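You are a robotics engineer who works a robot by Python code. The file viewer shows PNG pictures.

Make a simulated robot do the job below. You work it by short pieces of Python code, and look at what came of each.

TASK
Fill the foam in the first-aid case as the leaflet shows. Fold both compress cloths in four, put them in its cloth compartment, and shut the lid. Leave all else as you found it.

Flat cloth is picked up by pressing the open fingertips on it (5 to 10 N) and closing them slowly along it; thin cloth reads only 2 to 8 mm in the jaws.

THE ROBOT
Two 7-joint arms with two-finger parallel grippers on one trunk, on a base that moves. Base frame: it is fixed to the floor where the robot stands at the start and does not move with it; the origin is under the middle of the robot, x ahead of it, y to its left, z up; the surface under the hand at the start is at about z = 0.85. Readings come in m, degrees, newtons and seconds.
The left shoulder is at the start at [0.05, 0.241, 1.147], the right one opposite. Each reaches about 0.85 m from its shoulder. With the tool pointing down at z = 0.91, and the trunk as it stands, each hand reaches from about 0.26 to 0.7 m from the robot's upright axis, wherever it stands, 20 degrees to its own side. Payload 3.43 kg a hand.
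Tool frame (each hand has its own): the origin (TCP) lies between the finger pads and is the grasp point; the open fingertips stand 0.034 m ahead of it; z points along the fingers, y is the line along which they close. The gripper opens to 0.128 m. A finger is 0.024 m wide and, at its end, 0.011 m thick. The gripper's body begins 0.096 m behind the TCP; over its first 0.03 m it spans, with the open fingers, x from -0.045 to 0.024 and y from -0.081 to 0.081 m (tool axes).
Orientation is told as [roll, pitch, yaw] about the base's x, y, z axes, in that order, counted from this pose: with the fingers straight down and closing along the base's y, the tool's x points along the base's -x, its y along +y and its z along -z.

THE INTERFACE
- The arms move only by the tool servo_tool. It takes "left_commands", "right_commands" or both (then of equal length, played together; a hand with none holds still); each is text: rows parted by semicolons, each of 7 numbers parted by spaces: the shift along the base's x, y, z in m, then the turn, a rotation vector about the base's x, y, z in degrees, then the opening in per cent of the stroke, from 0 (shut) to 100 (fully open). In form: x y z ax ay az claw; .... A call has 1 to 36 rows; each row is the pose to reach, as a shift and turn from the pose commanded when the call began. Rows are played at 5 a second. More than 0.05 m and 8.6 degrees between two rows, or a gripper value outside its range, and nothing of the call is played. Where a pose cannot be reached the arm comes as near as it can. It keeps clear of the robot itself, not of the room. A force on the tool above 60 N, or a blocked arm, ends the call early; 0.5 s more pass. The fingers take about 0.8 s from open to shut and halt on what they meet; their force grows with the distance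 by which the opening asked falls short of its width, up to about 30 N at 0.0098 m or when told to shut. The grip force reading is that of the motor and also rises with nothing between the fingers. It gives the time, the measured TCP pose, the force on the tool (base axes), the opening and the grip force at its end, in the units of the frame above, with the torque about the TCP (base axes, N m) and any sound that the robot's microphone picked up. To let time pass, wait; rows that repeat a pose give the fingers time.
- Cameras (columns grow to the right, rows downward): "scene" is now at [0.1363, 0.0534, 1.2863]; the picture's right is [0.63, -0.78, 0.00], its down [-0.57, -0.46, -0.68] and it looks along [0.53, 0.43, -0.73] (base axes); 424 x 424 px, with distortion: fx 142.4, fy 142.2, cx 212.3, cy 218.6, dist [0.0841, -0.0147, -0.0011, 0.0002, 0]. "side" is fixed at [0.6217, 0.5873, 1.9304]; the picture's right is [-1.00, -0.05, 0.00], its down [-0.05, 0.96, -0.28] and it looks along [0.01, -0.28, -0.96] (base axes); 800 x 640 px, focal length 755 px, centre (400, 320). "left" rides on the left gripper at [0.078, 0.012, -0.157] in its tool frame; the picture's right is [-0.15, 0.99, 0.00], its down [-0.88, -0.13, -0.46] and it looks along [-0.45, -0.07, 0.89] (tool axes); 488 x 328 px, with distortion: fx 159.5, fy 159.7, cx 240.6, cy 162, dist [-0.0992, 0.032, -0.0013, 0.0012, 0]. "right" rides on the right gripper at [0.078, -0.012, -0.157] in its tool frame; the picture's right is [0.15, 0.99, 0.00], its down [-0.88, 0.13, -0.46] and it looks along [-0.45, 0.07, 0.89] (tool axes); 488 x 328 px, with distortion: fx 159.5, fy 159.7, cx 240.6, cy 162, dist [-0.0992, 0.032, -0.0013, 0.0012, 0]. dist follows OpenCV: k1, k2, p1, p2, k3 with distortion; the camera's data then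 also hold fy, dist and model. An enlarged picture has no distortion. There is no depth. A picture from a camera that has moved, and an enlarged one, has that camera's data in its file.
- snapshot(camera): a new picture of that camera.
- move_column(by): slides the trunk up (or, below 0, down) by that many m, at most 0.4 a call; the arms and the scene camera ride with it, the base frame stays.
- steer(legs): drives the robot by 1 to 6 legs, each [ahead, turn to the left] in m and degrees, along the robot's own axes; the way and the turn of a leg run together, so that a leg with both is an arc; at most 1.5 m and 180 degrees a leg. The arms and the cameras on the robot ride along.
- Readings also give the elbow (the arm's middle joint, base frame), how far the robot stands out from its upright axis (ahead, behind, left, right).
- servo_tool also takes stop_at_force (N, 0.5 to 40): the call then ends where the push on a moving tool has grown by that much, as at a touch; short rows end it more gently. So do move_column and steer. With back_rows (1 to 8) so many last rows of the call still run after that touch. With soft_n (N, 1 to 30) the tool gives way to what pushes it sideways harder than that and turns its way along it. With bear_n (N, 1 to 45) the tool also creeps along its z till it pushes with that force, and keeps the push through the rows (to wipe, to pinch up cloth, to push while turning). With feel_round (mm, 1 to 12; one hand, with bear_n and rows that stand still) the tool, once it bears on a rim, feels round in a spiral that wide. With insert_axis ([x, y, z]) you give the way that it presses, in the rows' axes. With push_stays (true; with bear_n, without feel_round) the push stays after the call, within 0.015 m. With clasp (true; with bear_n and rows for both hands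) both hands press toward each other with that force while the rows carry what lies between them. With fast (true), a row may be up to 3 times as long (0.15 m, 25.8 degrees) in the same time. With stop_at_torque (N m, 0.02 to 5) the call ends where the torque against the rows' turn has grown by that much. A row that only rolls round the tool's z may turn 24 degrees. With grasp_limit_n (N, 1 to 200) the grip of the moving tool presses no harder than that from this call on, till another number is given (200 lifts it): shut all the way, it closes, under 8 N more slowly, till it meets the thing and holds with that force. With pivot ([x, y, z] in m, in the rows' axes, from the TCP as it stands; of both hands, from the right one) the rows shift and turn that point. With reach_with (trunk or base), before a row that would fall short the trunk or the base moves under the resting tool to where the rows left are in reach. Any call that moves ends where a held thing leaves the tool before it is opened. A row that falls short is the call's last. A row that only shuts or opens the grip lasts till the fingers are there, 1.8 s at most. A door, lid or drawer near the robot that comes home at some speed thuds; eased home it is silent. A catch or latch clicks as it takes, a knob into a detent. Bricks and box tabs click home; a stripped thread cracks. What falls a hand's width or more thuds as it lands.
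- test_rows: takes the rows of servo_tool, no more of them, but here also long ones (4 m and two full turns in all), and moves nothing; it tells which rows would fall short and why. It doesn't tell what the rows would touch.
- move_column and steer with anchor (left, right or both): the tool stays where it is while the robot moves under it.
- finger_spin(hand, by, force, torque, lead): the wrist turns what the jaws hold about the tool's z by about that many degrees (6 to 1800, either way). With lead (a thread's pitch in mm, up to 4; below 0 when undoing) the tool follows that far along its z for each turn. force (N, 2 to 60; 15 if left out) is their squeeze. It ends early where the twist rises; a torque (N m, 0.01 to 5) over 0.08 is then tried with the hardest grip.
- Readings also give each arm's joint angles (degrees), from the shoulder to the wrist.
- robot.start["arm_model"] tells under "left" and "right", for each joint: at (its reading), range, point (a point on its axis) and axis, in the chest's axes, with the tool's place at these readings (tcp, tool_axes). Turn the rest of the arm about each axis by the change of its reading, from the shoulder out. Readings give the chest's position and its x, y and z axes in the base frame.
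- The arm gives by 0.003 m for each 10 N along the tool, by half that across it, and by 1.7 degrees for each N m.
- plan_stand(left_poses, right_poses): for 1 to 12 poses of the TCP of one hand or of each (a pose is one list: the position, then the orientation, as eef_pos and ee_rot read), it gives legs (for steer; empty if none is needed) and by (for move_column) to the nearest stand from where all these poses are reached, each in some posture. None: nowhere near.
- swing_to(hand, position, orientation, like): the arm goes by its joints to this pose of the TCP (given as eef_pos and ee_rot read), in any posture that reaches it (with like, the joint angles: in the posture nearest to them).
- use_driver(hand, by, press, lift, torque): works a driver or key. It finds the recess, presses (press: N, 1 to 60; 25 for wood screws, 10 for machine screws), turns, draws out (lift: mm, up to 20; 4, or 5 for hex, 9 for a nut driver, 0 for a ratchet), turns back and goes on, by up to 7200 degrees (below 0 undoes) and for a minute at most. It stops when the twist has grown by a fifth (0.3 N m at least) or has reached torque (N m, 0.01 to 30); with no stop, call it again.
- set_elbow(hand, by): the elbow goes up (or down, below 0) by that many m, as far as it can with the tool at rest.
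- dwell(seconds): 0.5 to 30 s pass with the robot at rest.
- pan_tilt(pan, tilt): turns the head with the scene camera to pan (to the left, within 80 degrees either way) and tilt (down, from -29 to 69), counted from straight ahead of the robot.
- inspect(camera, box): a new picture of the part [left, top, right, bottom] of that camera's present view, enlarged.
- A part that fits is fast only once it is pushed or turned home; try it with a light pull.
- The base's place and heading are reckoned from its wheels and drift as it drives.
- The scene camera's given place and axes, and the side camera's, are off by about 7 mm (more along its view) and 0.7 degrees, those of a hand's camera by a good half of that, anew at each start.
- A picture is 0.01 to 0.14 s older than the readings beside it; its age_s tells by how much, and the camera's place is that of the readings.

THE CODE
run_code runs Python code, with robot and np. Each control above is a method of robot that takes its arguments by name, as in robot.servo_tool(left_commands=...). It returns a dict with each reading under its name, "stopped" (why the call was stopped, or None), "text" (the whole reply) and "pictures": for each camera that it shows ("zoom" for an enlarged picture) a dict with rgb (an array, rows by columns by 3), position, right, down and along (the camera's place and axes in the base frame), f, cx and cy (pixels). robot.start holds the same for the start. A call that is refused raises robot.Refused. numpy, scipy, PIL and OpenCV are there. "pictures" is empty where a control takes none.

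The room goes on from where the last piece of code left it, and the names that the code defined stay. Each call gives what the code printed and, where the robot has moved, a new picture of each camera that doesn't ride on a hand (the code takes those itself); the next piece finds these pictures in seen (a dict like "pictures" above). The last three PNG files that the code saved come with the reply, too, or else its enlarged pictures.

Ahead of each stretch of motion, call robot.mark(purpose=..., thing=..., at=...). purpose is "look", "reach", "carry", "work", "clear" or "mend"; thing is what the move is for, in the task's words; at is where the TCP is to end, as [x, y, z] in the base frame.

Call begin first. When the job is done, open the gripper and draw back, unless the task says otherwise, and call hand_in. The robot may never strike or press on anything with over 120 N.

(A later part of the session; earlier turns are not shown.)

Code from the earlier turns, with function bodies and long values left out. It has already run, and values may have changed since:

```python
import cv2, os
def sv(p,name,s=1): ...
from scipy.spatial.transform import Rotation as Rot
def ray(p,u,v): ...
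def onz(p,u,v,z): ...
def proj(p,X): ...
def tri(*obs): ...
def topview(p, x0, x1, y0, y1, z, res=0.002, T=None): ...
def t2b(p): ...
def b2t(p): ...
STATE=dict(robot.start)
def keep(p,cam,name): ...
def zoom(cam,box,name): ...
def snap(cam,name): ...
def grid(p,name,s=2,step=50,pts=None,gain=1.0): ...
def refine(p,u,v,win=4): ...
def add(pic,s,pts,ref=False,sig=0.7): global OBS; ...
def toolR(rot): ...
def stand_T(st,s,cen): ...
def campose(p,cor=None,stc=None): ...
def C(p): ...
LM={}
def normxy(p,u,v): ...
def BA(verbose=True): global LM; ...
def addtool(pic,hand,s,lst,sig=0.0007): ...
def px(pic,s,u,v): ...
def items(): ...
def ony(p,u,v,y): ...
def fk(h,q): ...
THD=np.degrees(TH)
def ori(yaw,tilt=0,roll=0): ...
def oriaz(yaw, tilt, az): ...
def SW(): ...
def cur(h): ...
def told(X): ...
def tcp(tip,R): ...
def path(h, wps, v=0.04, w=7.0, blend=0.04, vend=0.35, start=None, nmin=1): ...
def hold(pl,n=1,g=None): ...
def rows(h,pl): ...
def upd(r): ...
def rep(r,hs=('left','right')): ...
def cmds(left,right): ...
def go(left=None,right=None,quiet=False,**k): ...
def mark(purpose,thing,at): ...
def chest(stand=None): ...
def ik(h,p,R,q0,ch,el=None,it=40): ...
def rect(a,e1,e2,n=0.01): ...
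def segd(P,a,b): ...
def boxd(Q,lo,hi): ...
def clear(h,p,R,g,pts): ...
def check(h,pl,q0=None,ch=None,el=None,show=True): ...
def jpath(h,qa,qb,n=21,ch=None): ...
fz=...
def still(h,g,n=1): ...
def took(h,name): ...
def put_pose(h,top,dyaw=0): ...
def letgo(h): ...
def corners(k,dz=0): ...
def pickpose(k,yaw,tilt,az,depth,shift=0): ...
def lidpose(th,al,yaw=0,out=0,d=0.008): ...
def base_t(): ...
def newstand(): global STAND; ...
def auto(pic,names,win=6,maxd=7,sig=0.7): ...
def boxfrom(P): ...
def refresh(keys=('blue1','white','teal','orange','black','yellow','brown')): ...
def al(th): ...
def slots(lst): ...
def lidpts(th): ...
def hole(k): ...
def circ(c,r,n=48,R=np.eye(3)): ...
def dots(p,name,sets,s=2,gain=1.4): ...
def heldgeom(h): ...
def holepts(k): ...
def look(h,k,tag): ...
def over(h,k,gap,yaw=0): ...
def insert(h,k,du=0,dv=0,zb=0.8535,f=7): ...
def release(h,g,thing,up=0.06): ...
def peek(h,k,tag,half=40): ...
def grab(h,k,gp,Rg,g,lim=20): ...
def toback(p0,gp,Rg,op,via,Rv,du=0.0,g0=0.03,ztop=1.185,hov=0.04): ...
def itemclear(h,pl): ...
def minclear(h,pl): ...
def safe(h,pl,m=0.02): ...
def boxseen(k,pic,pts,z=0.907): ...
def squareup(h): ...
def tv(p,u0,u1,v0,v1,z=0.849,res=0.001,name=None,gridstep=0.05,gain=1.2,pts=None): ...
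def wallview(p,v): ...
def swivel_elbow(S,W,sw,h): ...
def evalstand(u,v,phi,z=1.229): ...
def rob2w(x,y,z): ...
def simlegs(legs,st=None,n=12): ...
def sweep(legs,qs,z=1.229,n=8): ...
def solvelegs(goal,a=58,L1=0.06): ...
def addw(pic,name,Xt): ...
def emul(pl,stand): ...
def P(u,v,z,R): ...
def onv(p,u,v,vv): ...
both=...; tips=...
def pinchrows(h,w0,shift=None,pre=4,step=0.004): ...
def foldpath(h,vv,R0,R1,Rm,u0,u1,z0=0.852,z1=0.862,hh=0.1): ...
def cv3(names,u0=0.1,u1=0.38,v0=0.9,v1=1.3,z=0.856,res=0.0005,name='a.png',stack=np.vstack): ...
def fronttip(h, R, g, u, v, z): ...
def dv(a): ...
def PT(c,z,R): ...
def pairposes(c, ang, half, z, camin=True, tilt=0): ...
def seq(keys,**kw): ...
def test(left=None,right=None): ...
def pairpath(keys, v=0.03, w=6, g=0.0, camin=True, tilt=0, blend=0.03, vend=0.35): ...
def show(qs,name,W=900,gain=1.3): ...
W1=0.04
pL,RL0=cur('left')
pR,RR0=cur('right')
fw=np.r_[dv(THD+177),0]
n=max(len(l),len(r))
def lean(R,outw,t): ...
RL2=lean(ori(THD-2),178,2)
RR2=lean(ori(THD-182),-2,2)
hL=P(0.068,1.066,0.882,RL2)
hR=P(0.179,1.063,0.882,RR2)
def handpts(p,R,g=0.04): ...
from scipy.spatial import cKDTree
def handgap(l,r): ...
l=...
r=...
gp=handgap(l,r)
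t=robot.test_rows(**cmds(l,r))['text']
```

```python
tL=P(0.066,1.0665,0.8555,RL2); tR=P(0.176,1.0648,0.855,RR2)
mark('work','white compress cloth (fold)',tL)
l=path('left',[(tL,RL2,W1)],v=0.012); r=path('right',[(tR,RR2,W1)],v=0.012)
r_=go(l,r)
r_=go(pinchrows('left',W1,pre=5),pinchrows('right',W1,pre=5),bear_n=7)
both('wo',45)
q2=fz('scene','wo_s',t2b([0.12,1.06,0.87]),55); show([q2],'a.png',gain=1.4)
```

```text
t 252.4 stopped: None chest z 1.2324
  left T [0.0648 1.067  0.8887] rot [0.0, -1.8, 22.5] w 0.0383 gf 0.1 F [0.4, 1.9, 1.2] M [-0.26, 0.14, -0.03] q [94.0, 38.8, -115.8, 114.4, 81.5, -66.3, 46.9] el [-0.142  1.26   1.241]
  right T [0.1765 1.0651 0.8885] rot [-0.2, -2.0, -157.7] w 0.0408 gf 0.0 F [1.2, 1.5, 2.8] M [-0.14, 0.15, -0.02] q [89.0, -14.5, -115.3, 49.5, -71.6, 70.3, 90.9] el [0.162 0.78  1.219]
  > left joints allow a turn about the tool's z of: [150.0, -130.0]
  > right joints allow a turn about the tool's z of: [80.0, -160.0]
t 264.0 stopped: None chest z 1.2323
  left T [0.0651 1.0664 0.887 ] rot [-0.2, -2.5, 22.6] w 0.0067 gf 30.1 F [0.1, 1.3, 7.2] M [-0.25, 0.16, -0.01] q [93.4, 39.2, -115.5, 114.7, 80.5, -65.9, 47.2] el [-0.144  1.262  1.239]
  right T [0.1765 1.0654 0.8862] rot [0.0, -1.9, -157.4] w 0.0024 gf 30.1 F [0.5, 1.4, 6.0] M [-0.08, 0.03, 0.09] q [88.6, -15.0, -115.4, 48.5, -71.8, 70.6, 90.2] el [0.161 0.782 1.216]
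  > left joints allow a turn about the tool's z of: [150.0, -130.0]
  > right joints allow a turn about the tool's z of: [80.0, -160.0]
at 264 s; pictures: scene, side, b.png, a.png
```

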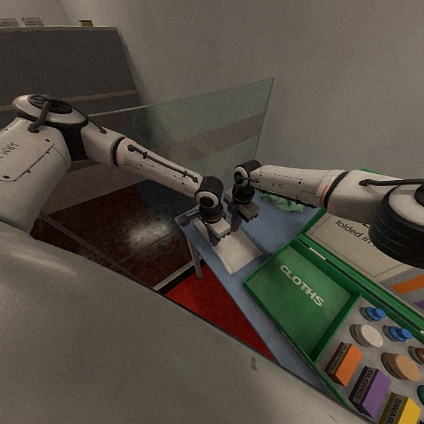

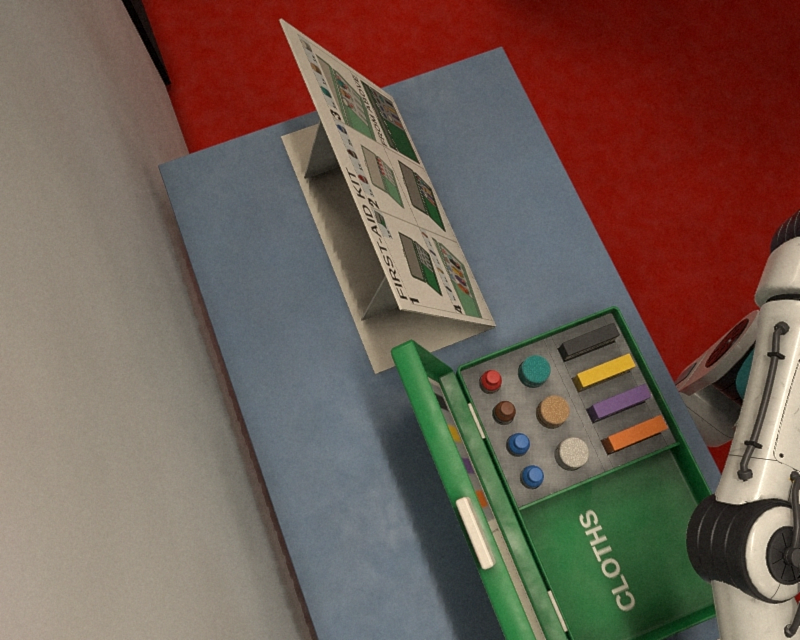

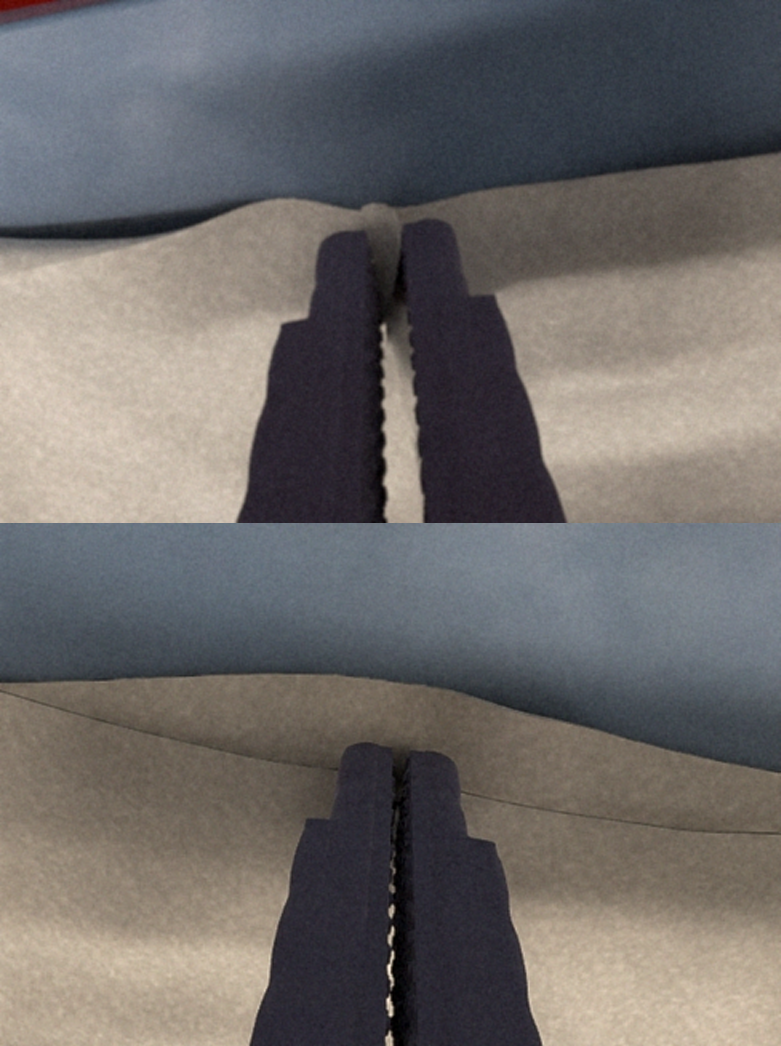

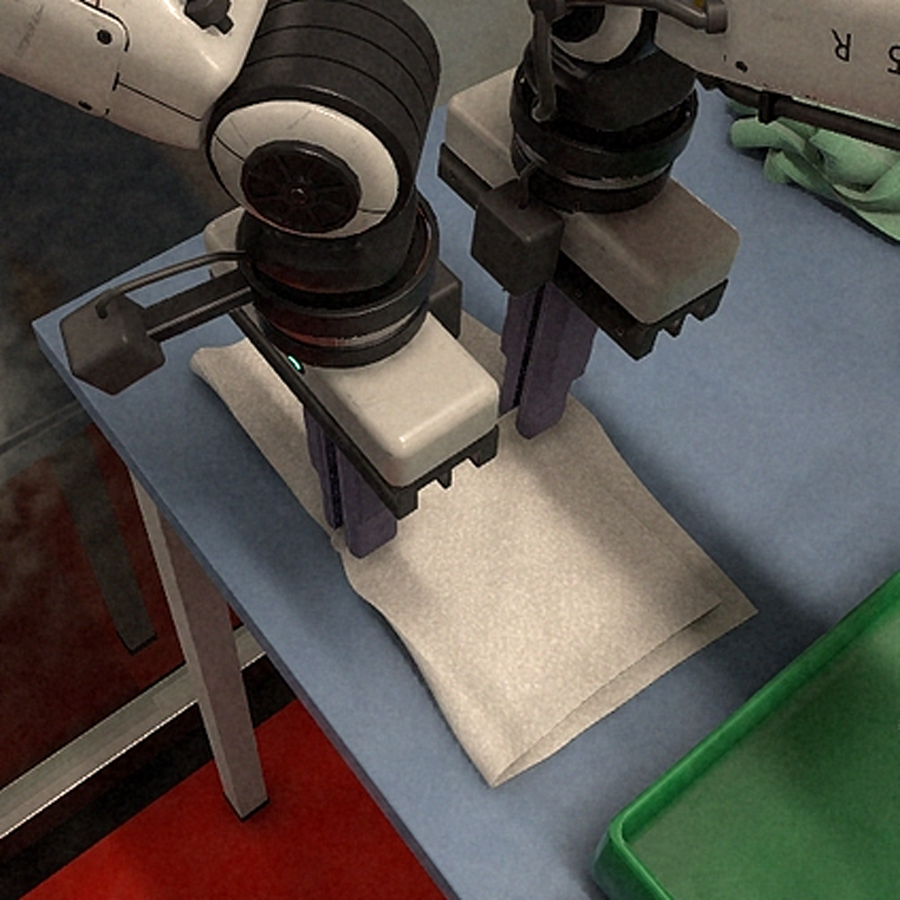

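```python
q=fz('right','wp_r',t2b([0.185,1.065,0.852]),60)
a=tv(q,0.15,0.23,0.99,1.14,z=0.8525,res=0.00018,gridstep=0.01,gain=1.8); sv(a,'a.png')
r_=snap('right','wp_rw'); l_=snap('left','wp_lw')
cv3(['wp_lw','wp_rw'],u0=0.02,u1=0.24,v0=0.9,v1=1.24,z=0.853,res=0.0005,name='c.png')
print(np.round(tips('right'),4))
```

```text
[[0.1635 1.067  0.8526]
 [0.1634 1.0646 0.8526]
 [0.1874 1.0662 0.8518]
 [0.1874 1.0638 0.8518]]
at 264 s; pictures: a.png, c.png
```

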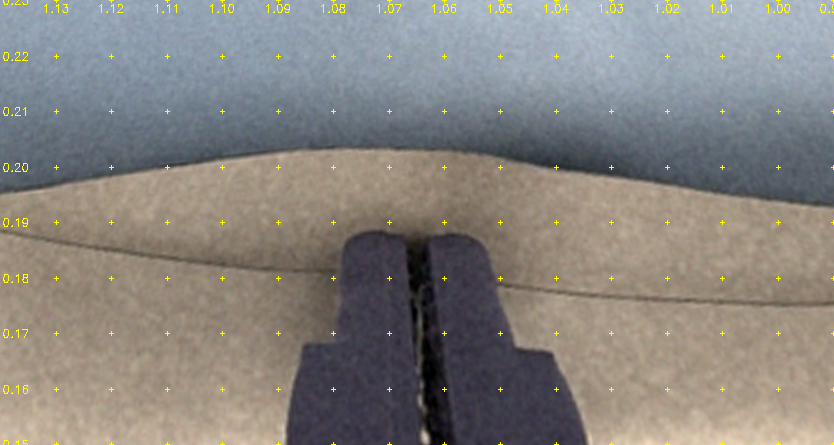

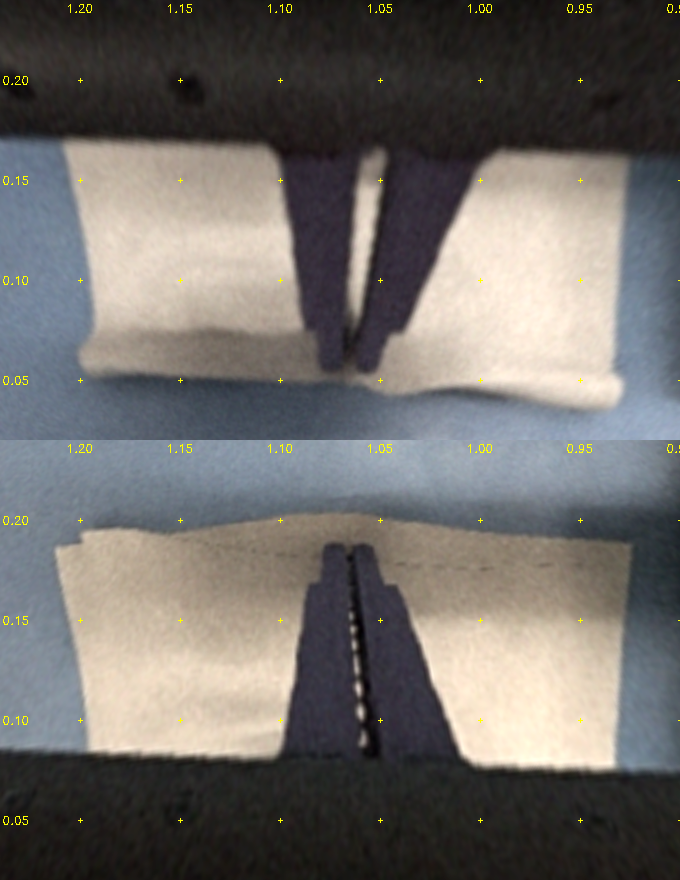

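```python
pR,Rc=cur('right'); RR3=lean(ori(THD-182),-2,4)
W2=0.034
tR=P(0.1945,1.0655,0.854,RR3)
mark('mend','white compress cloth (lower layer)',tR)
r=[(pR+[0,0,0.004],Rc,0.008),(pR+[0,0,0.008],Rc,0.018)]+path('right',[(P(0.188,1.0655,0.864,RR3),RR3,W2,0.004),(P(0.1945,1.0655,0.861,RR3),RR3,W2,0.003),(tR,RR3,W2)],v=0.008,start=(pR+[0,0,0.008],Rc,0.018))
check('right',r)
r_=go(None,r)
q=fz('right','wq_r',t2b([0.185,1.065,0.852]),60)
a=tv(q,0.15,0.23,0.99,1.14,z=0.8525,res=0.00018,gridstep=0.01,gain=1.8); sv(a,'a.png')
```

```text
right 8 rows ikerr 0.0000 {'leaflet': (0.342, 'upper', 4), 'wall': (0.302, 'cam', 6), 'lid': (0.129, 'fore', 6), 'glass': (0.213, 'body', 0)} q [  87.  -15. -114.   41.  -70.   73.   84.] elbow [0.159 0.781 1.208] 
     qmin [  87.  -15. -115.   41.  -72.   71.   84.] qmax [  90.  -14. -114.   49.  -70.   73.   91.]
t 266.1 stopped: None chest z 1.2323
  right T [0.1976 1.0651 0.8859] rot [0.0, -3.8, -157.7] w 0.0327 gf 0.0 F [-1.6, 0.2, 2.2] M [0.1, -0.33, 0.04] q [86.7, -15.2, -114.2, 41.4, -70.3, 72.8, 83.9] el [0.159 0.782 1.207]
  > right joints allow a turn about the tool's z of: [90.0, -250.0]
at 266 s; pictures: scene, side, a.png
```

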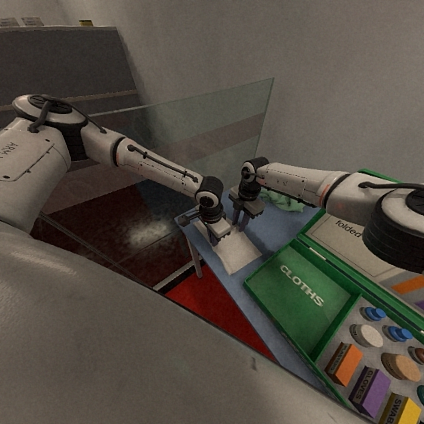

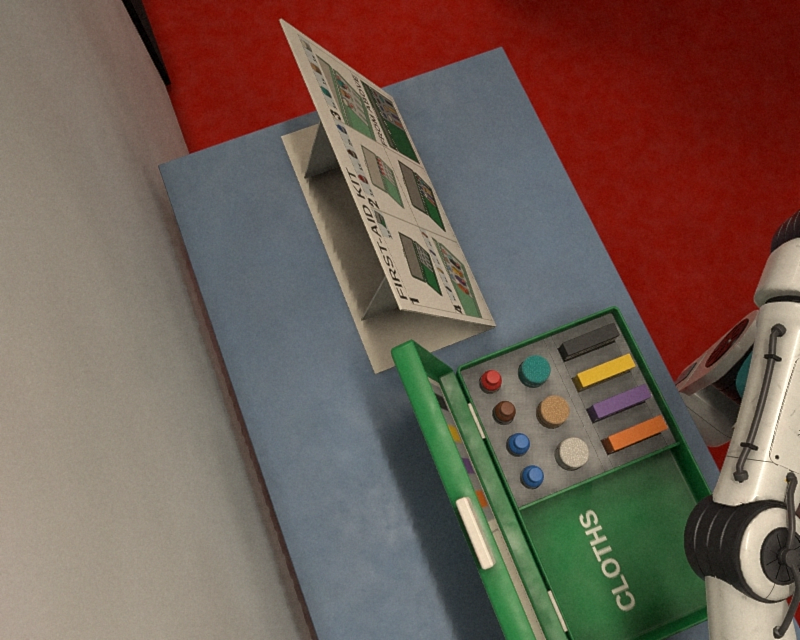

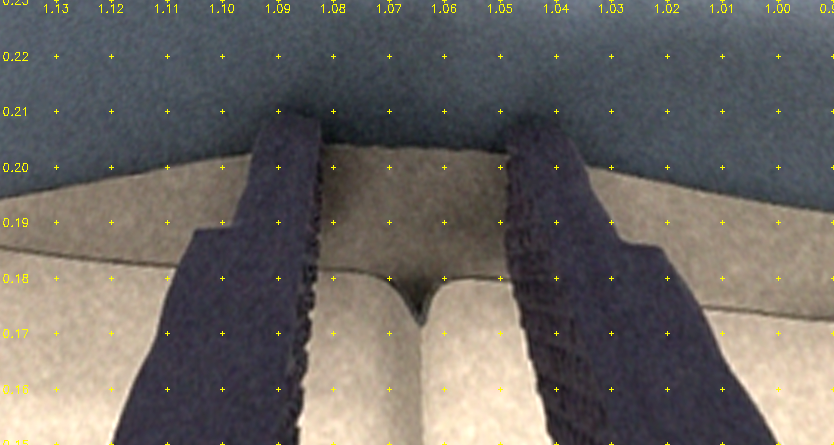

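```python
r_=go(None,pinchrows('right',0.033,pre=4),bear_n=7)
q=fz('right','wr_r',t2b([0.185,1.065,0.852]),60); show([q],'a.png',gain=1.7)
```

```text
t 274.4 stopped: None chest z 1.2323
  right T [0.1969 1.0656 0.8855] rot [-0.4, -4.1, -157.9] w 0.0019 gf 10.7 F [0.4, -0.3, 7.1] M [0.11, 0.08, -0.02] q [86.6, -14.9, -114.0, 41.8, -70.2, 72.3, 84.1] el [0.161 0.781 1.207]
  > right joints allow a turn about the tool's z of: [90.0, -250.0]
at 274 s; pictures: scene, side, a.png
```

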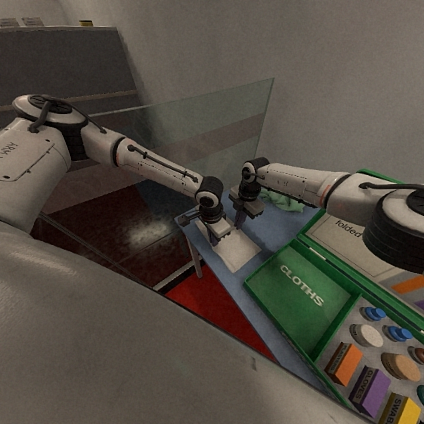

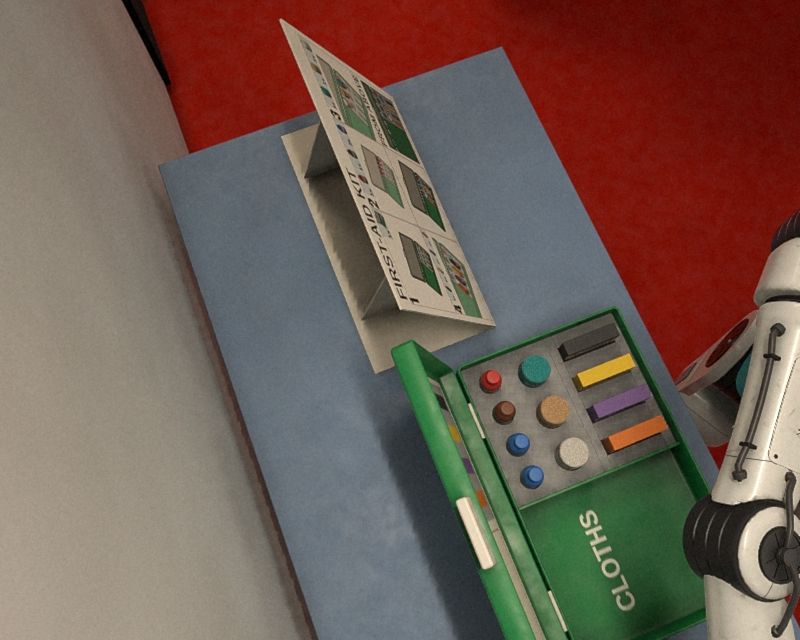

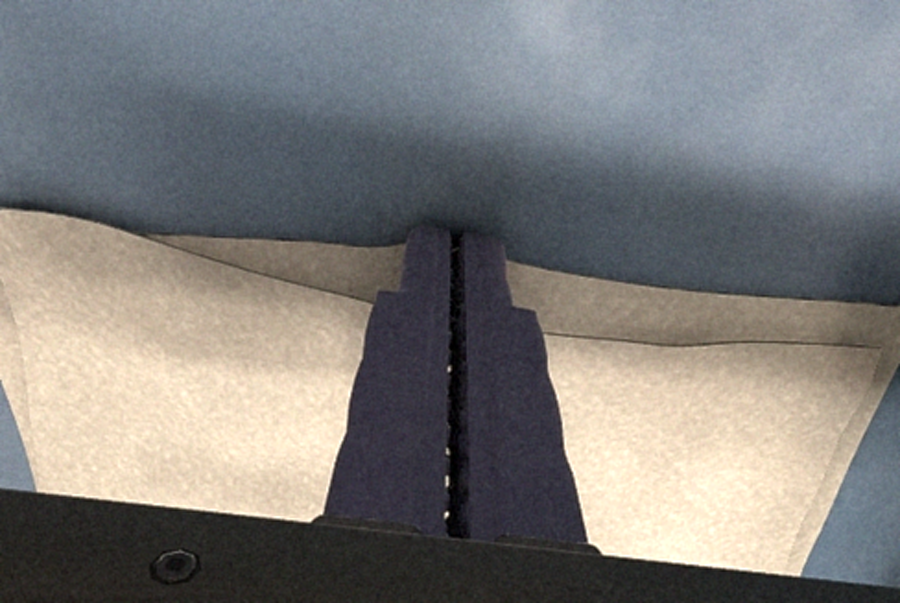

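```python
def pairnow():
    pl_,pr_=cur('left'),cur('right')
    tl=b2t(pl_[0]+0.034*pl_[1][:,2]); tr=b2t(pr_[0]+0.034*pr_[1][:,2]); d=(tl-tr)[:2]
    return (tl+tr)/2, np.degrees(np.arctan2(d[1],d[0])), np.linalg.norm(d)/2
c,a,hf=pairnow(); print(c,a,hf)
L,Rr=pairpath([((c[0],c[1]),a,hf+0.0005,0.895)],v=0.012)
mark('work','white compress cloth (fold)',L[-1][0]+[0,0,0.17])
r_=go(L,Rr)
both('ws',75)
q2=fz('scene','ws_s',t2b([0.12,1.06,0.87]),55); show([q2],'a.png',gain=1.4)
```

```text
[0.1305 1.0661 0.8523] 179.8618141521332 0.06391160299452785
t 276.0 stopped: None chest z 1.2323
  left T [0.0642 1.0667 0.9263] rot [-0.1, -2.4, 22.6] w 0.0022 gf 30.5 F [1.2, 0.7, 0.0] M [-0.04, 0.25, -0.13] q [97.4, 40.8, -112.4, 117.1, 85.2, -70.1, 46.3] el [-0.152  1.264  1.256]
  right T [0.1976 1.0647 0.9256] rot [-0.4, -4.2, -157.9] w 0.0019 gf 10.5 F [-0.5, 2.4, -1.3] M [-0.43, 0.11, -0.07] q [91.4, -12.9, -111.9, 46.2, -68.9, 75.0, 85.9] el [0.169 0.774 1.232]
  > left joints allow a turn about the tool's z of: [210.0, -120.0]
  > right joints allow a turn about the tool's z of: [90.0, -260.0]
at 276 s; pictures: scene, side, b.png, a.png
```

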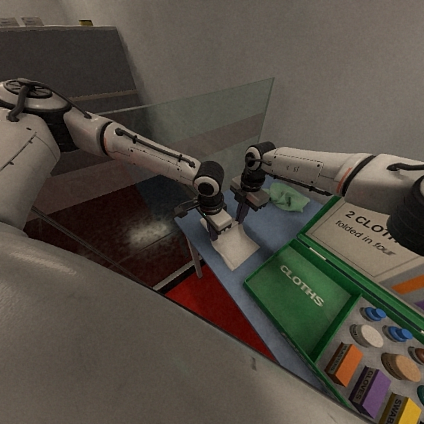

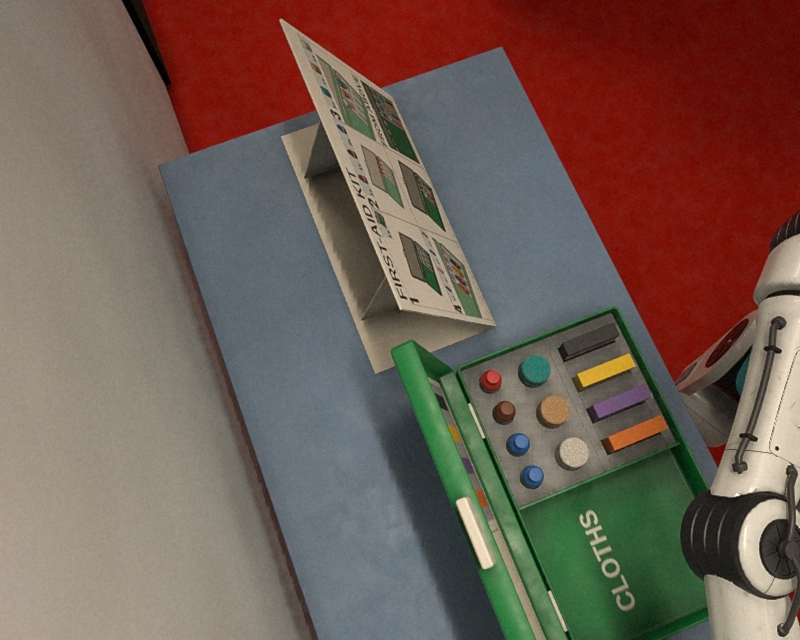

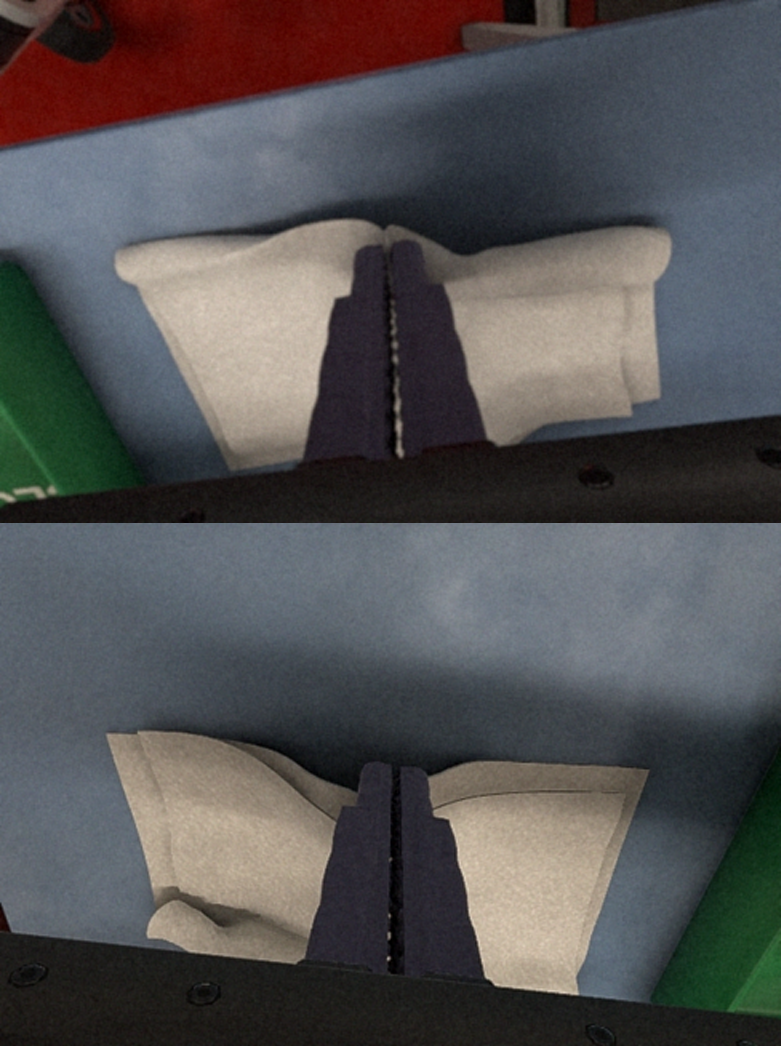

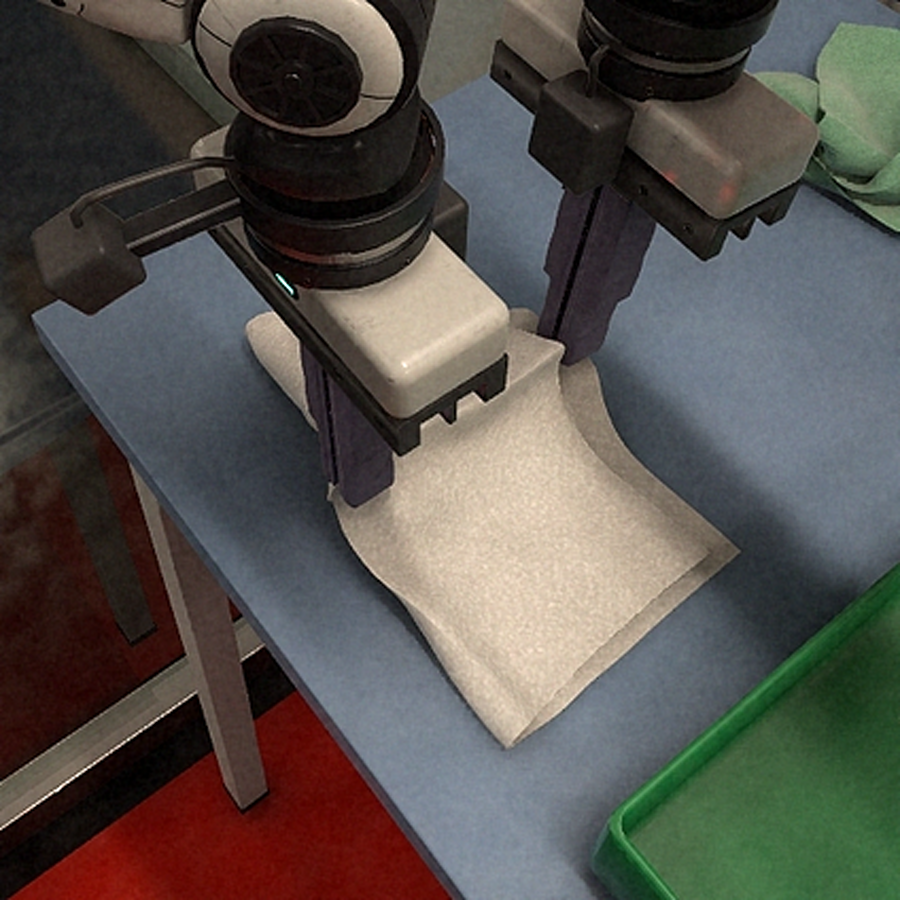

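```python
c,a,hf=pairnow(); print(c,a,hf, base_t())
L,Rr=pairpath([((c[0]-0.003,c[1]),a,hf,0.99,0.05),((0.075,1.06),135,hf,1.075)],v=0.025,w=6)
qL=check('left',L); qR=check('right',Rr); test(L,Rr)
for turn in(-35,-43,-48):
    print('turn',turn); sweep([[0,turn]],{'left':qL,'right':qR})
    b=base_t(); st=(b[0],b[1],b[2]+turn,1.229); ch=chest(st)
    Ls=[];Rs=[]
    for cc,z in(((0.2,0.79),1.07),((0.255,0.79),1.02),((0.25,0.79),1.0),((0.18,0.79),0.93),((0.10,0.79),0.87)):
        M=Rot.from_euler('z',90-a,degrees=True).as_matrix()
        RLn=M@cur('left')[1]; RRn=M@cur('right')[1]
        Ls.append((P(cc[0],cc[1]+hf,z,RLn),RLn,0)); Rs.append((P(cc[0],cc[1]-hf,z,RRn),RRn,0))
    for h,pl,q in(('left',Ls,qL),('right',Rs,qR)):
        fine=path(h,[(p,R,g,0.001) for p,R,g in pl[1:]],v=0.03,start=pl[0]); check(h,fine,q,ch)
    test(L[::3]+[L[-1]]+emul(Ls,st),Rr[::3]+[Rr[-1]]+emul(Rs,st))
```

```text
[0.1304 1.0658 0.892 ] 179.30962917374347 0.06477240260173309 (np.float64(-0.21247689219563376), np.float64(0.7417610192088463), np.float64(27.851411743510003))
left 13 rows ikerr 0.0000 {'leaflet': (0.596, 'body', 0), 'wall': (0.506, 'wrist', 0), 'lid': (0.246, 'body', 0), 'glass': (0.031, 'upper', 0)} q [115.  53. -97. 118. 110. -92. -10.] elbow [-0.229  1.277  1.315] 
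     qmin [  99.   41. -112.  118.   87.  -92.  -10.] qmax [115.  53. -97. 120. 110. -71.  46.]
right 13 rows ikerr 0.0000 {'leaflet': (0.342, 'upper', 7), 'wall': (0.301, 'cam', 0), 'lid': (0.132, 'fore', 0), 'glass': (0.214, 'body', 0)} q [ 119.   -0. -105.   80.  -57.   78.  148.] elbow [0.179 0.703 1.378] 
     qmin [  93.  -13. -111.   47.  -68.   76.   86.] qmax [ 119.   -0. -105.   80.  -57.   81.  148.]
every row is in reach
turn -35
end [-0.212  0.742 -7.149] hip gap 0.069 {('left', 'lid'): (0.103, 'fing'), ('left', 'glass'): (0.054, 'upper'), ('right', 'lid'): (0.082, 'fing')}
left 12 rows ikerr 0.0000 {'leaflet': (0.385, 'body', 3), 'wall': (0.303, 'body', 3), 'lid': (0.036, 'body', 3), 'glass': (0.135, 'upper', 8)} q [  92.   45. -113.  135.   75.  -71.    7.] elbow [0.122 1.152 1.23 ] 
     qmin [  92.   42. -113.  105.   75.  -90.  -22.] qmax [112.  46. -97. 135. 108. -71.   7.]
right 12 rows ikerr 0.0000 {'leaflet': (0.198, 'cam', 3), 'wall': (0.305, 'body', 3), 'lid': (0.038, 'body', 3), 'glass': (0.579, 'wrist', 7)} q [ 129.  -16. -141.  113.  -52.   23.  171.] elbow [0.056 0.565 1.402] 
     qmin [ 112.  -16. -141.   81.  -71.   23.  153.] qmax [ 129.    7. -109.  113.  -52.   74.  171.]
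every row is in reach
turn -43
end [ -0.212   0.742 -15.149] hip gap 0.070 {('left', 'lid'): (0.087, 'fing'), ('left', 'glass'): (0.055, 'upper'), ('right', 'lid'): (0.081, 'fing')}
left 12 rows ikerr 0.0000 {'leaflet': (0.385, 'body', 3), 'wall': (0.303, 'body', 3), 'lid': (0.036, 'body', 3), 'glass': (0.132, 'upper', 8)} q [  91.   56. -115.  141.   71.  -72.   12.] elbow [0.145 1.151 1.225] 
     qmin [  91.   55. -115.  113.   71.  -92.  -19.] qmax [114.  58. -98. 141. 108. -72.  12.]
right 12 rows ikerr 0.0000 {'leaflet': (0.198, 'cam', 3), 'wall': (0.305, 'body', 3), 'lid': (0.038, 'body', 3), 'glass': (0.579, 'wrist', 7)} q [ 122.  -16. -133.  107.  -60.   33.  171.] elbow [0.047 0.523 1.373] 
     qmin [ 110.  -16. -133.   71.  -71.   33.  146.] qmax [ 122.   -2. -106.  107.  -57.   76.  171.]
every row is in reach
turn -48
end [ -0.212   0.742 -20.149] hip gap 0.071 {('left', 'lid'): (0.079, 'fing'), ('left', 'glass'): (0.055, 'upper'), ('right', 'lid'): (0.081, 'fing')}
left 12 rows ikerr 0.0116 {'leaflet': (0.385, 'body', 3), 'wall': (0.303, 'body', 3), 'lid': (0.036, 'body', 3), 'glass': (0.13, 'upper', 7)} q [  95.   61. -121.  143.   71.  -70.   13.] elbow [0.163 1.141 1.234] 
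     qmin [  94.   61. -121.  118.   71.  -94.  -17.] qmax [116.  66. -98. 143. 108. -70.  13.]
right 12 rows ikerr 0.0000 {'leaflet': (0.198, 'cam', 3), 'wall': (0.305, 'body', 3), 'lid': (0.038, 'body', 3), 'glass': (0.58, 'wrist', 11)} q [ 115.  -15. -127.  102.  -68.   41.  171.] elbow [0.04  0.493 1.345] 
     qmin [ 109.  -15. -127.   64.  -72.   41.  142.] qmax [ 118.   -9. -104.  102.  -56.   78.  171.]
left hand would fall short: row 11 (row 11: joint 4 at its end (1 is at the shoulder); short by 0.012 m and 0.0 degrees; the last pose is in reach with the trunk moved by -0.2 m; with reach_with the robot looks for a place from which the rows are in reach)
at 276 s; pictures: scene, side
```

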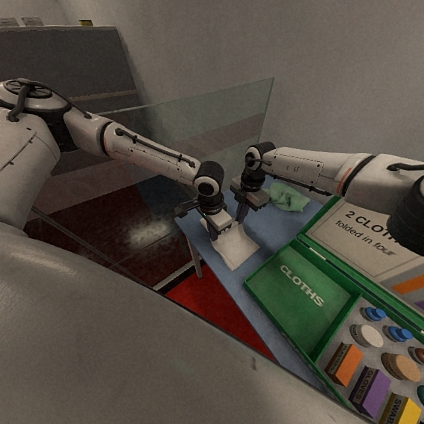

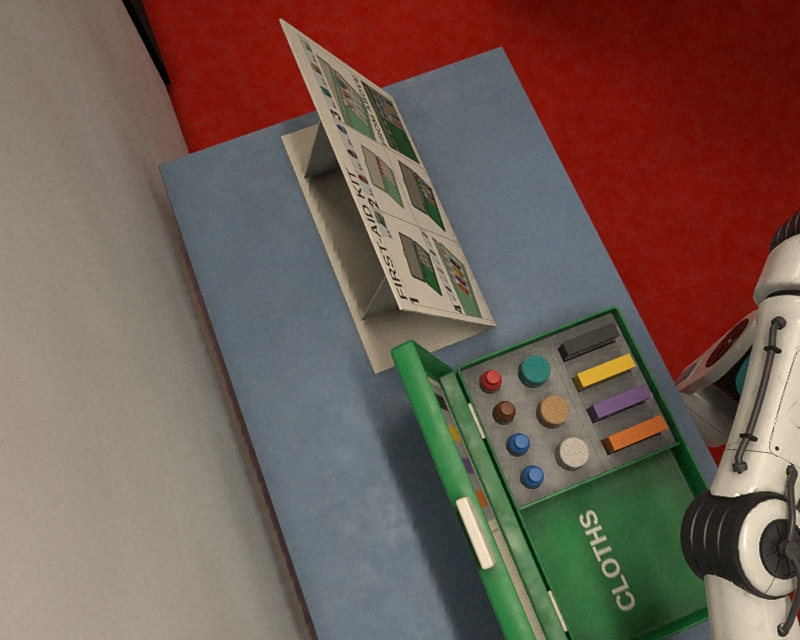

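```python
mark('carry','white compress cloth',t2b([0.11,0.79,0.90]))
r_=go(L,Rr)
both('wt',75)
q2=fz('scene','wt_s',t2b([0.075,1.06,1.0]),75); show([q2],'a.png',gain=1.4)
```

```text
t 279.0 stopped: None chest z 1.2278
  left T [0.0284 1.1075 1.1087] rot [-0.1, -2.1, -21.8] w 0.0024 gf 30.1 F [1.3, 1.8, -1.8] M [-0.28, 0.23, -0.06] q [115.7, 52.9, -97.3, 117.6, 110.3, -92.6, -9.7] el [-0.228  1.276  1.314]
  right T [0.1223 1.0132 1.1088] rot [0.2, -4.0, 157.9] w 0.0019 gf 10.6 F [0.9, 1.8, -1.5] M [-0.03, 0.29, -0.22] q [118.8, -0.7, -104.7, 78.7, -56.2, 79.3, 147.8] el [0.177 0.706 1.373]
  > left joints allow a turn about the tool's z of: [160.0, -200.0]
  > right joints allow a turn about the tool's z of: [40.0, -320.0]
at 280 s; pictures: scene, side, b.png, a.png
```

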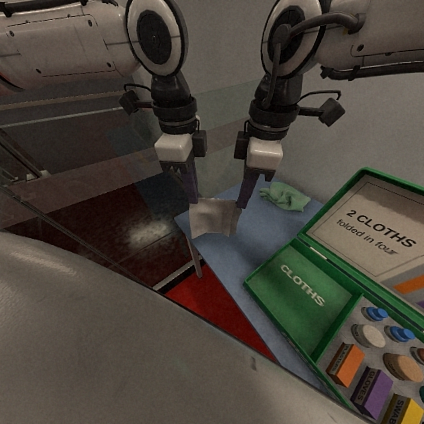

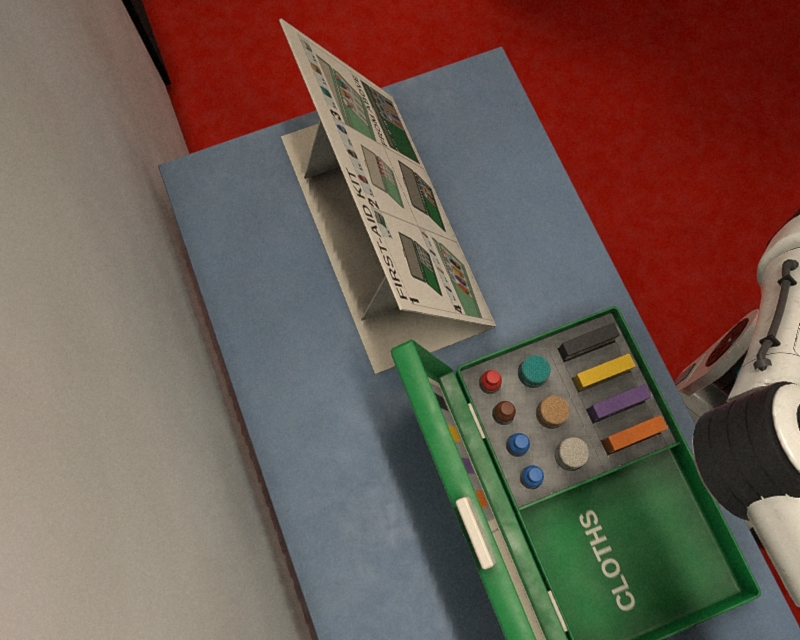

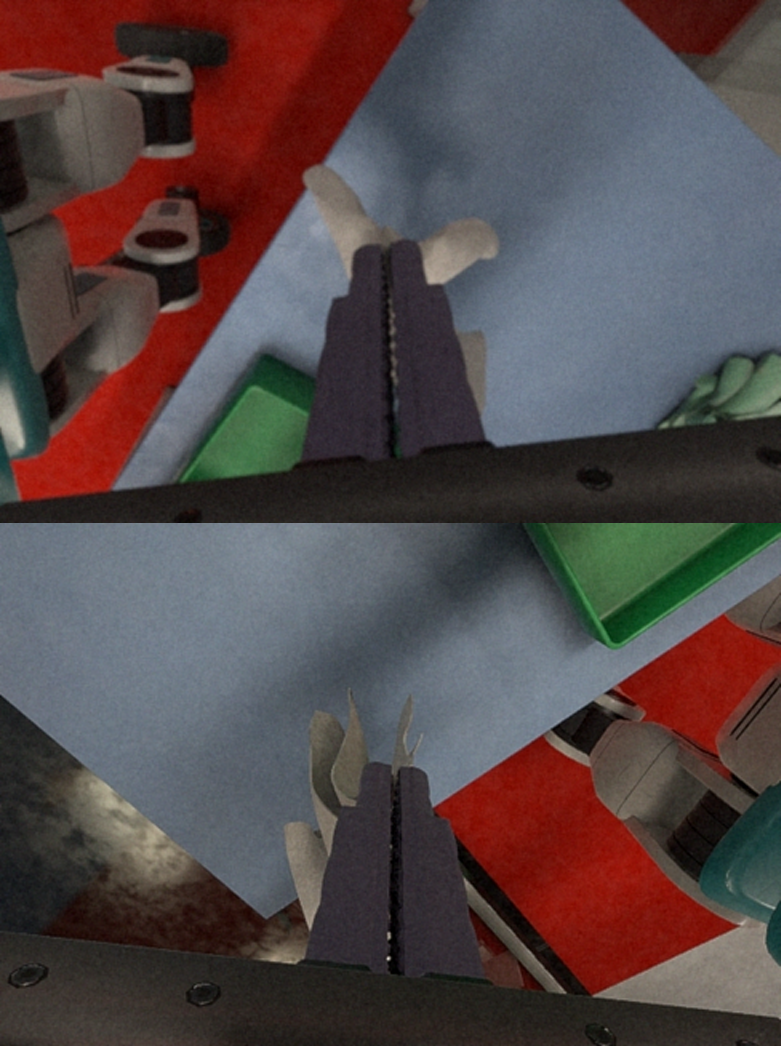

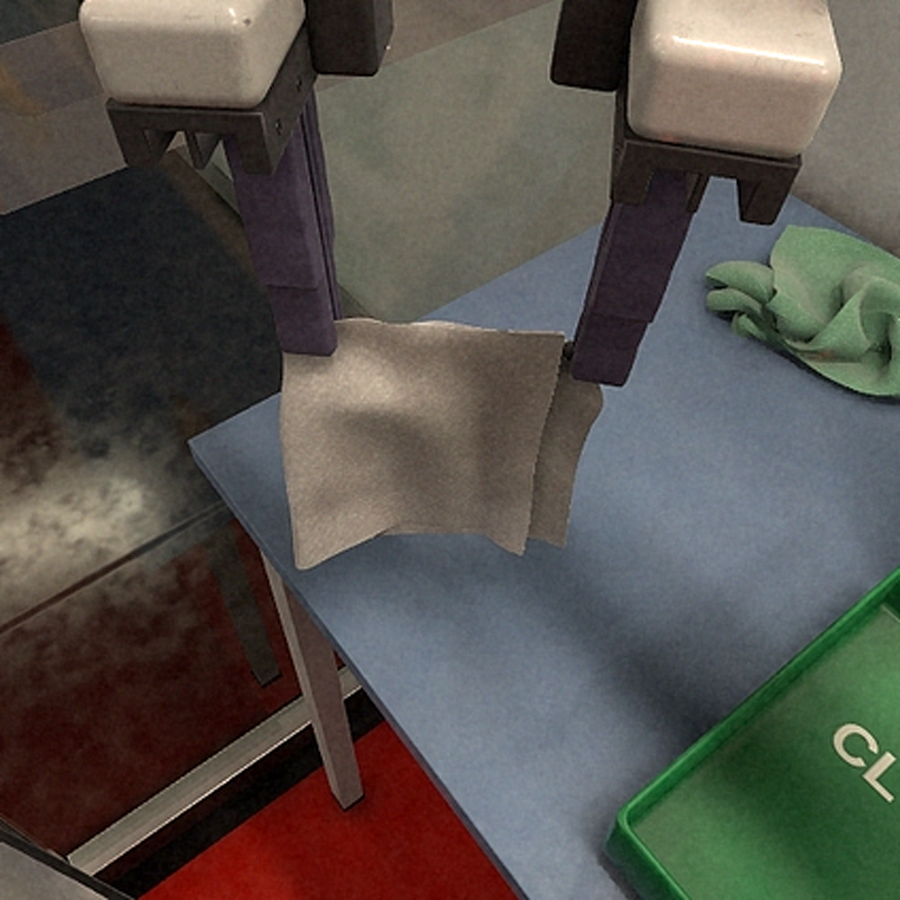

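```python
sweep([[0,-42]],{'left':STATE['left_joint angles'],'right':STATE['right_joint angles']})
r_=upd(robot.steer(legs=[[0,-42]])); newstand(); rep(r_); print(base_t(), pairnow())
s=snap('scene','wu_s'); sd=snap('side','wu_d'); l_=snap('left','wu_l'); r2=snap('right','wu_r')
print({k:np.round(b2t(v),3).tolist() for k,v in LM.items()})
```

```text
end [ -0.212   0.742 -14.149] hip gap 0.070 {('left', 'lid'): (0.089, 'fing'), ('left', 'glass'): (0.058, 'upper'), ('right', 'lid'): (0.082, 'fing')}
t 282.9 stopped: None chest z 1.2278
  left T [0.2074 0.8616 1.1085] rot [-0.1, -2.2, -63.3] w 0.0022 gf 29.5 F [0.6, 0.5, -1.2] M [-0.04, 0.02, -0.05] q [115.6, 53.0, -97.2, 117.6, 110.2, -92.6, -10.1] el [0.124 1.157 1.313]
  right T [0.2158 0.7289 1.1082] rot [-0.2, -4.1, 116.9] w 0.0019 gf 10.6 F [0.9, 1.5, -0.3] M [0.0, -0.01, -0.17] q [118.9, -0.5, -104.7, 79.3, -56.5, 78.8, 148.0] el [0.055 0.459 1.373]
(np.float64(-0.2095300128898203), np.float64(0.7492092339182225), np.float64(-13.048588256489994)) (array([0.2116, 0.7959, 1.0744]), np.float64(93.75437351615426), np.float64(0.06461390502934669))
{'blue2': [0.49, 0.529, 0.915], 'brown': [0.076, 0.419, 0.914], 'lfL': [0.206, 0.429, 0.854], 'lfR': [0.207, 0.01, 0.854], 'lfTL': [0.357, 0.43, 1.114], 'lfTR': [0.356, 0.011, 1.114], 'lj1': [0.208, 0.286, 0.863], 'pBL': [0.497, 0.6, 0.908], 'pBR': [0.5, 0.581, 0.908], 'pFL': [0.419, 0.59, 0.909], 'pFR': [0.421, 0.572, 0.909], 'red': [0.043, 0.191, 0.914], 'tFR': [0.0, -0.015, 0.849], 'tan': [0.356, 0.53, 0.908], 'xBL': [0.227, 0.699, 0.934], 'xBR': [0.227, 0.666, 0.934], 'xFL': [0.117, 0.699, 0.934], 'xFR': [0.117, 0.666, 0.934], 'xLB': [0.188, 0.737, 0.934], 'xLF': [0.155, 0.737, 0.934], 'xRB': [0.189, 0.628, 0.934], 'xRF': [0.155, 0.627, 0.934], 'xiBL': [0.188, 0.699, 0.934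], 'xiBR': [0.189, 0.666, 0.934], 'xiFL': [0.155, 0.699, 0.934], 'xiFR': [0.155, 0.666, 0.934], 'yBL': [0.131, 0.237, 0.908], 'yBR': [0.111, 0.16, 0.908], 'yFL': [0.112, 0.242, 0.908], 'yFR': [0.092, 0.165, 0.908], 'ybBL': [0.13, 0.237, 0.849], 'ybFL': [0.112, 0.242, 0.849], 'ybFR': [0.093, 0.165, 0.849], 'red2': [0.029, 0.253, 0.914], 'blue2s': [0.16, 0.42, 0.914], 'qBL': [0.187, 0.296, 0.908], 'qBR': [0.187, 0.277, 0.908], 'qFL': [0.108, 0.296, 0.908], 'qFR': [0.108, 0.276, 0.908], 'tans': [0.154, 0.355, 0.906], 'h0': [0.253, 0.509, 0.88], 'h1': [0.253, 0.556, 0.88], 'h2': [0.253, 0.603, 0.88], 'h3': [0.253, 0.65, 0.88], 'r0': [0.191, 0.517, 0.88], 'r1': [0.191, 0.579, 0.88], 'r2': [0.191, 0.641, 0.88], 's0BL': [0.143, 0.52, 0.88], 's0BR': [0.143, 0.497, 0.88], 's0FL': [0.061, 0.52, 0.88], 's0FR': [0.061, 0.497, 0.88], 's1BL': [0.143, 0.567, 0.88], 's1BR': [0.143, 0.544, 0.88], 's1FL': [0.061, 0.567, 0.88], 's1FR': [0.061, 0.544, 0.88], 's2BL': [0.143, 0.614, 0.88], 's2BR': [0.143, 0.591, 0.88], 's2FL': [0.061, 0.614, 0.88], 's2FR': [0.061, 0.591, 0.88], 's3BL': [0.143, 0.661, 0.88], 's3BR': [0.143, 0.638, 0.88], 's3FL': [0.061, 0.66, 0.88], 's3FR': [0.061, 0.638, 0.88], 'c0': [0.252, 0.508, 0.92], 'c1': [0.253, 0.555, 0.919], 'c2': [0.252, 0.602, 0.92], 'c3': [0.254, 0.648, 0.919], 'oBL': [0.142, 0.659, 0.913], 'oBR': [0.142, 0.639, 0.912], 'oFL': [0.062, 0.658, 0.914], 'oFR': [0.062, 0.639, 0.914], 'tBL': [0.592, 1.284, 0.848], 'tFL': [-0.004, 1.281, 0.848], 'uBL': [0.143, 0.612, 0.912], 'uBR': [0.143, 0.593, 0.912], 'uFL': [0.063, 0.613, 0.913], 'uFR': [0.063, 0.594, 0.916], 'wBL': [0.143, 0.566, 0.914], 'wBR': [0.144, 0.546, 0.913], 'wFL': [0.064, 0.566, 0.914], 'wFR': [0.064, 0.547, 0.916]}
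at 283 s; pictures: scene, side
```

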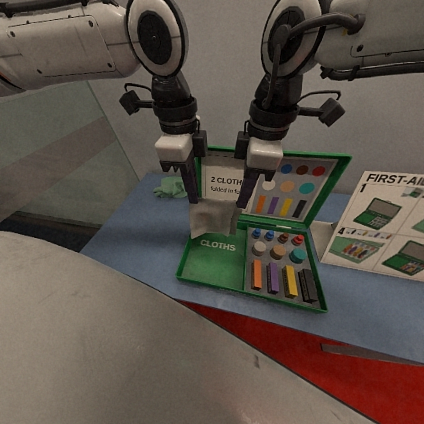

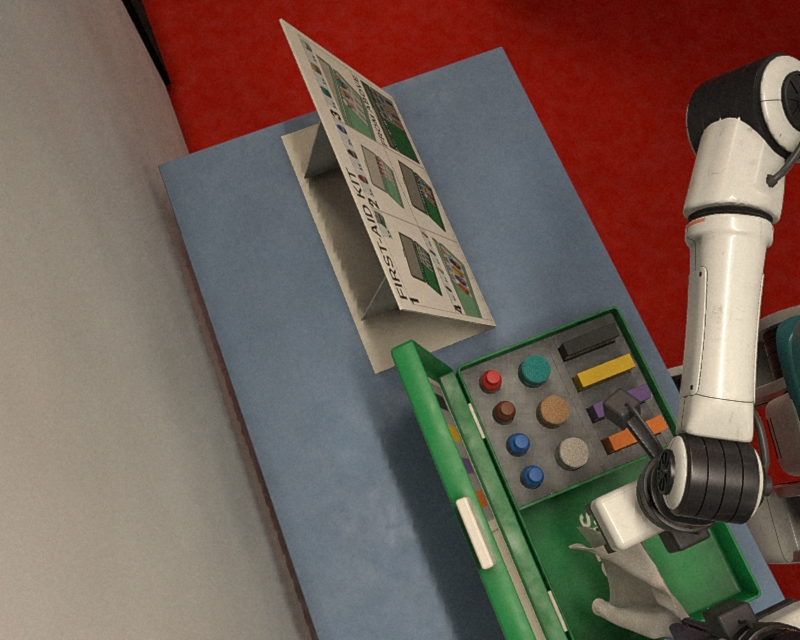

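```python
names=['c0','c1','c2','c3','oBL','oBR','oFL','oFR','uBL','uBR','uFL','uFR','wBL','wBR','wFL','wFR','lfL','lfR','tFR','tFL','tBL','lfTL','lfTR']
def overlay(p,names,s=2,gain=1.3,extra=()):
    a=cv2.resize(np.clip(p['rgb']*gain,0,255).astype(np.uint8),None,fx=s,fy=s,interpolation=cv2.INTER_CUBIC); c=C(p)
    X=[LM[n] for n in names]+[t2b(e) for e in extra]
    for x,(u,v) in zip(X,proj(c,X)):
        if (x-c['position'])@c['along']>0.02 and abs(u)<3000 and abs(v)<3000: cv2.drawMarker(a,(int(round((u+.5)*s-.5)),int(round((v+.5)*s-.5))),(255,0,255),cv2.MARKER_CROSS,9,1)
    return a
RIM=[(0.0445,0.895,0.9),(0.30,0.895,0.9),(0.0445,0.471,0.9),(0.30,0.471,0.9)]
q=fz('scene','wv_s',t2b([0.15,0.7,0.9]),85); sv(overlay(q,names,2.2,extra=RIM),'a.png')
q=fz('right','wv_r',t2b([0.15,0.64,0.9]),70); sv(overlay(q,names,2,extra=RIM),'b.png')
cv3(['wu_l','wu_r'],u0=0.0,u1=0.34,v0=0.6,v1=0.98,z=0.9,res=0.0006,name='c.png')
```

```text
at 284 s; pictures: a.png, b.png, c.png
```

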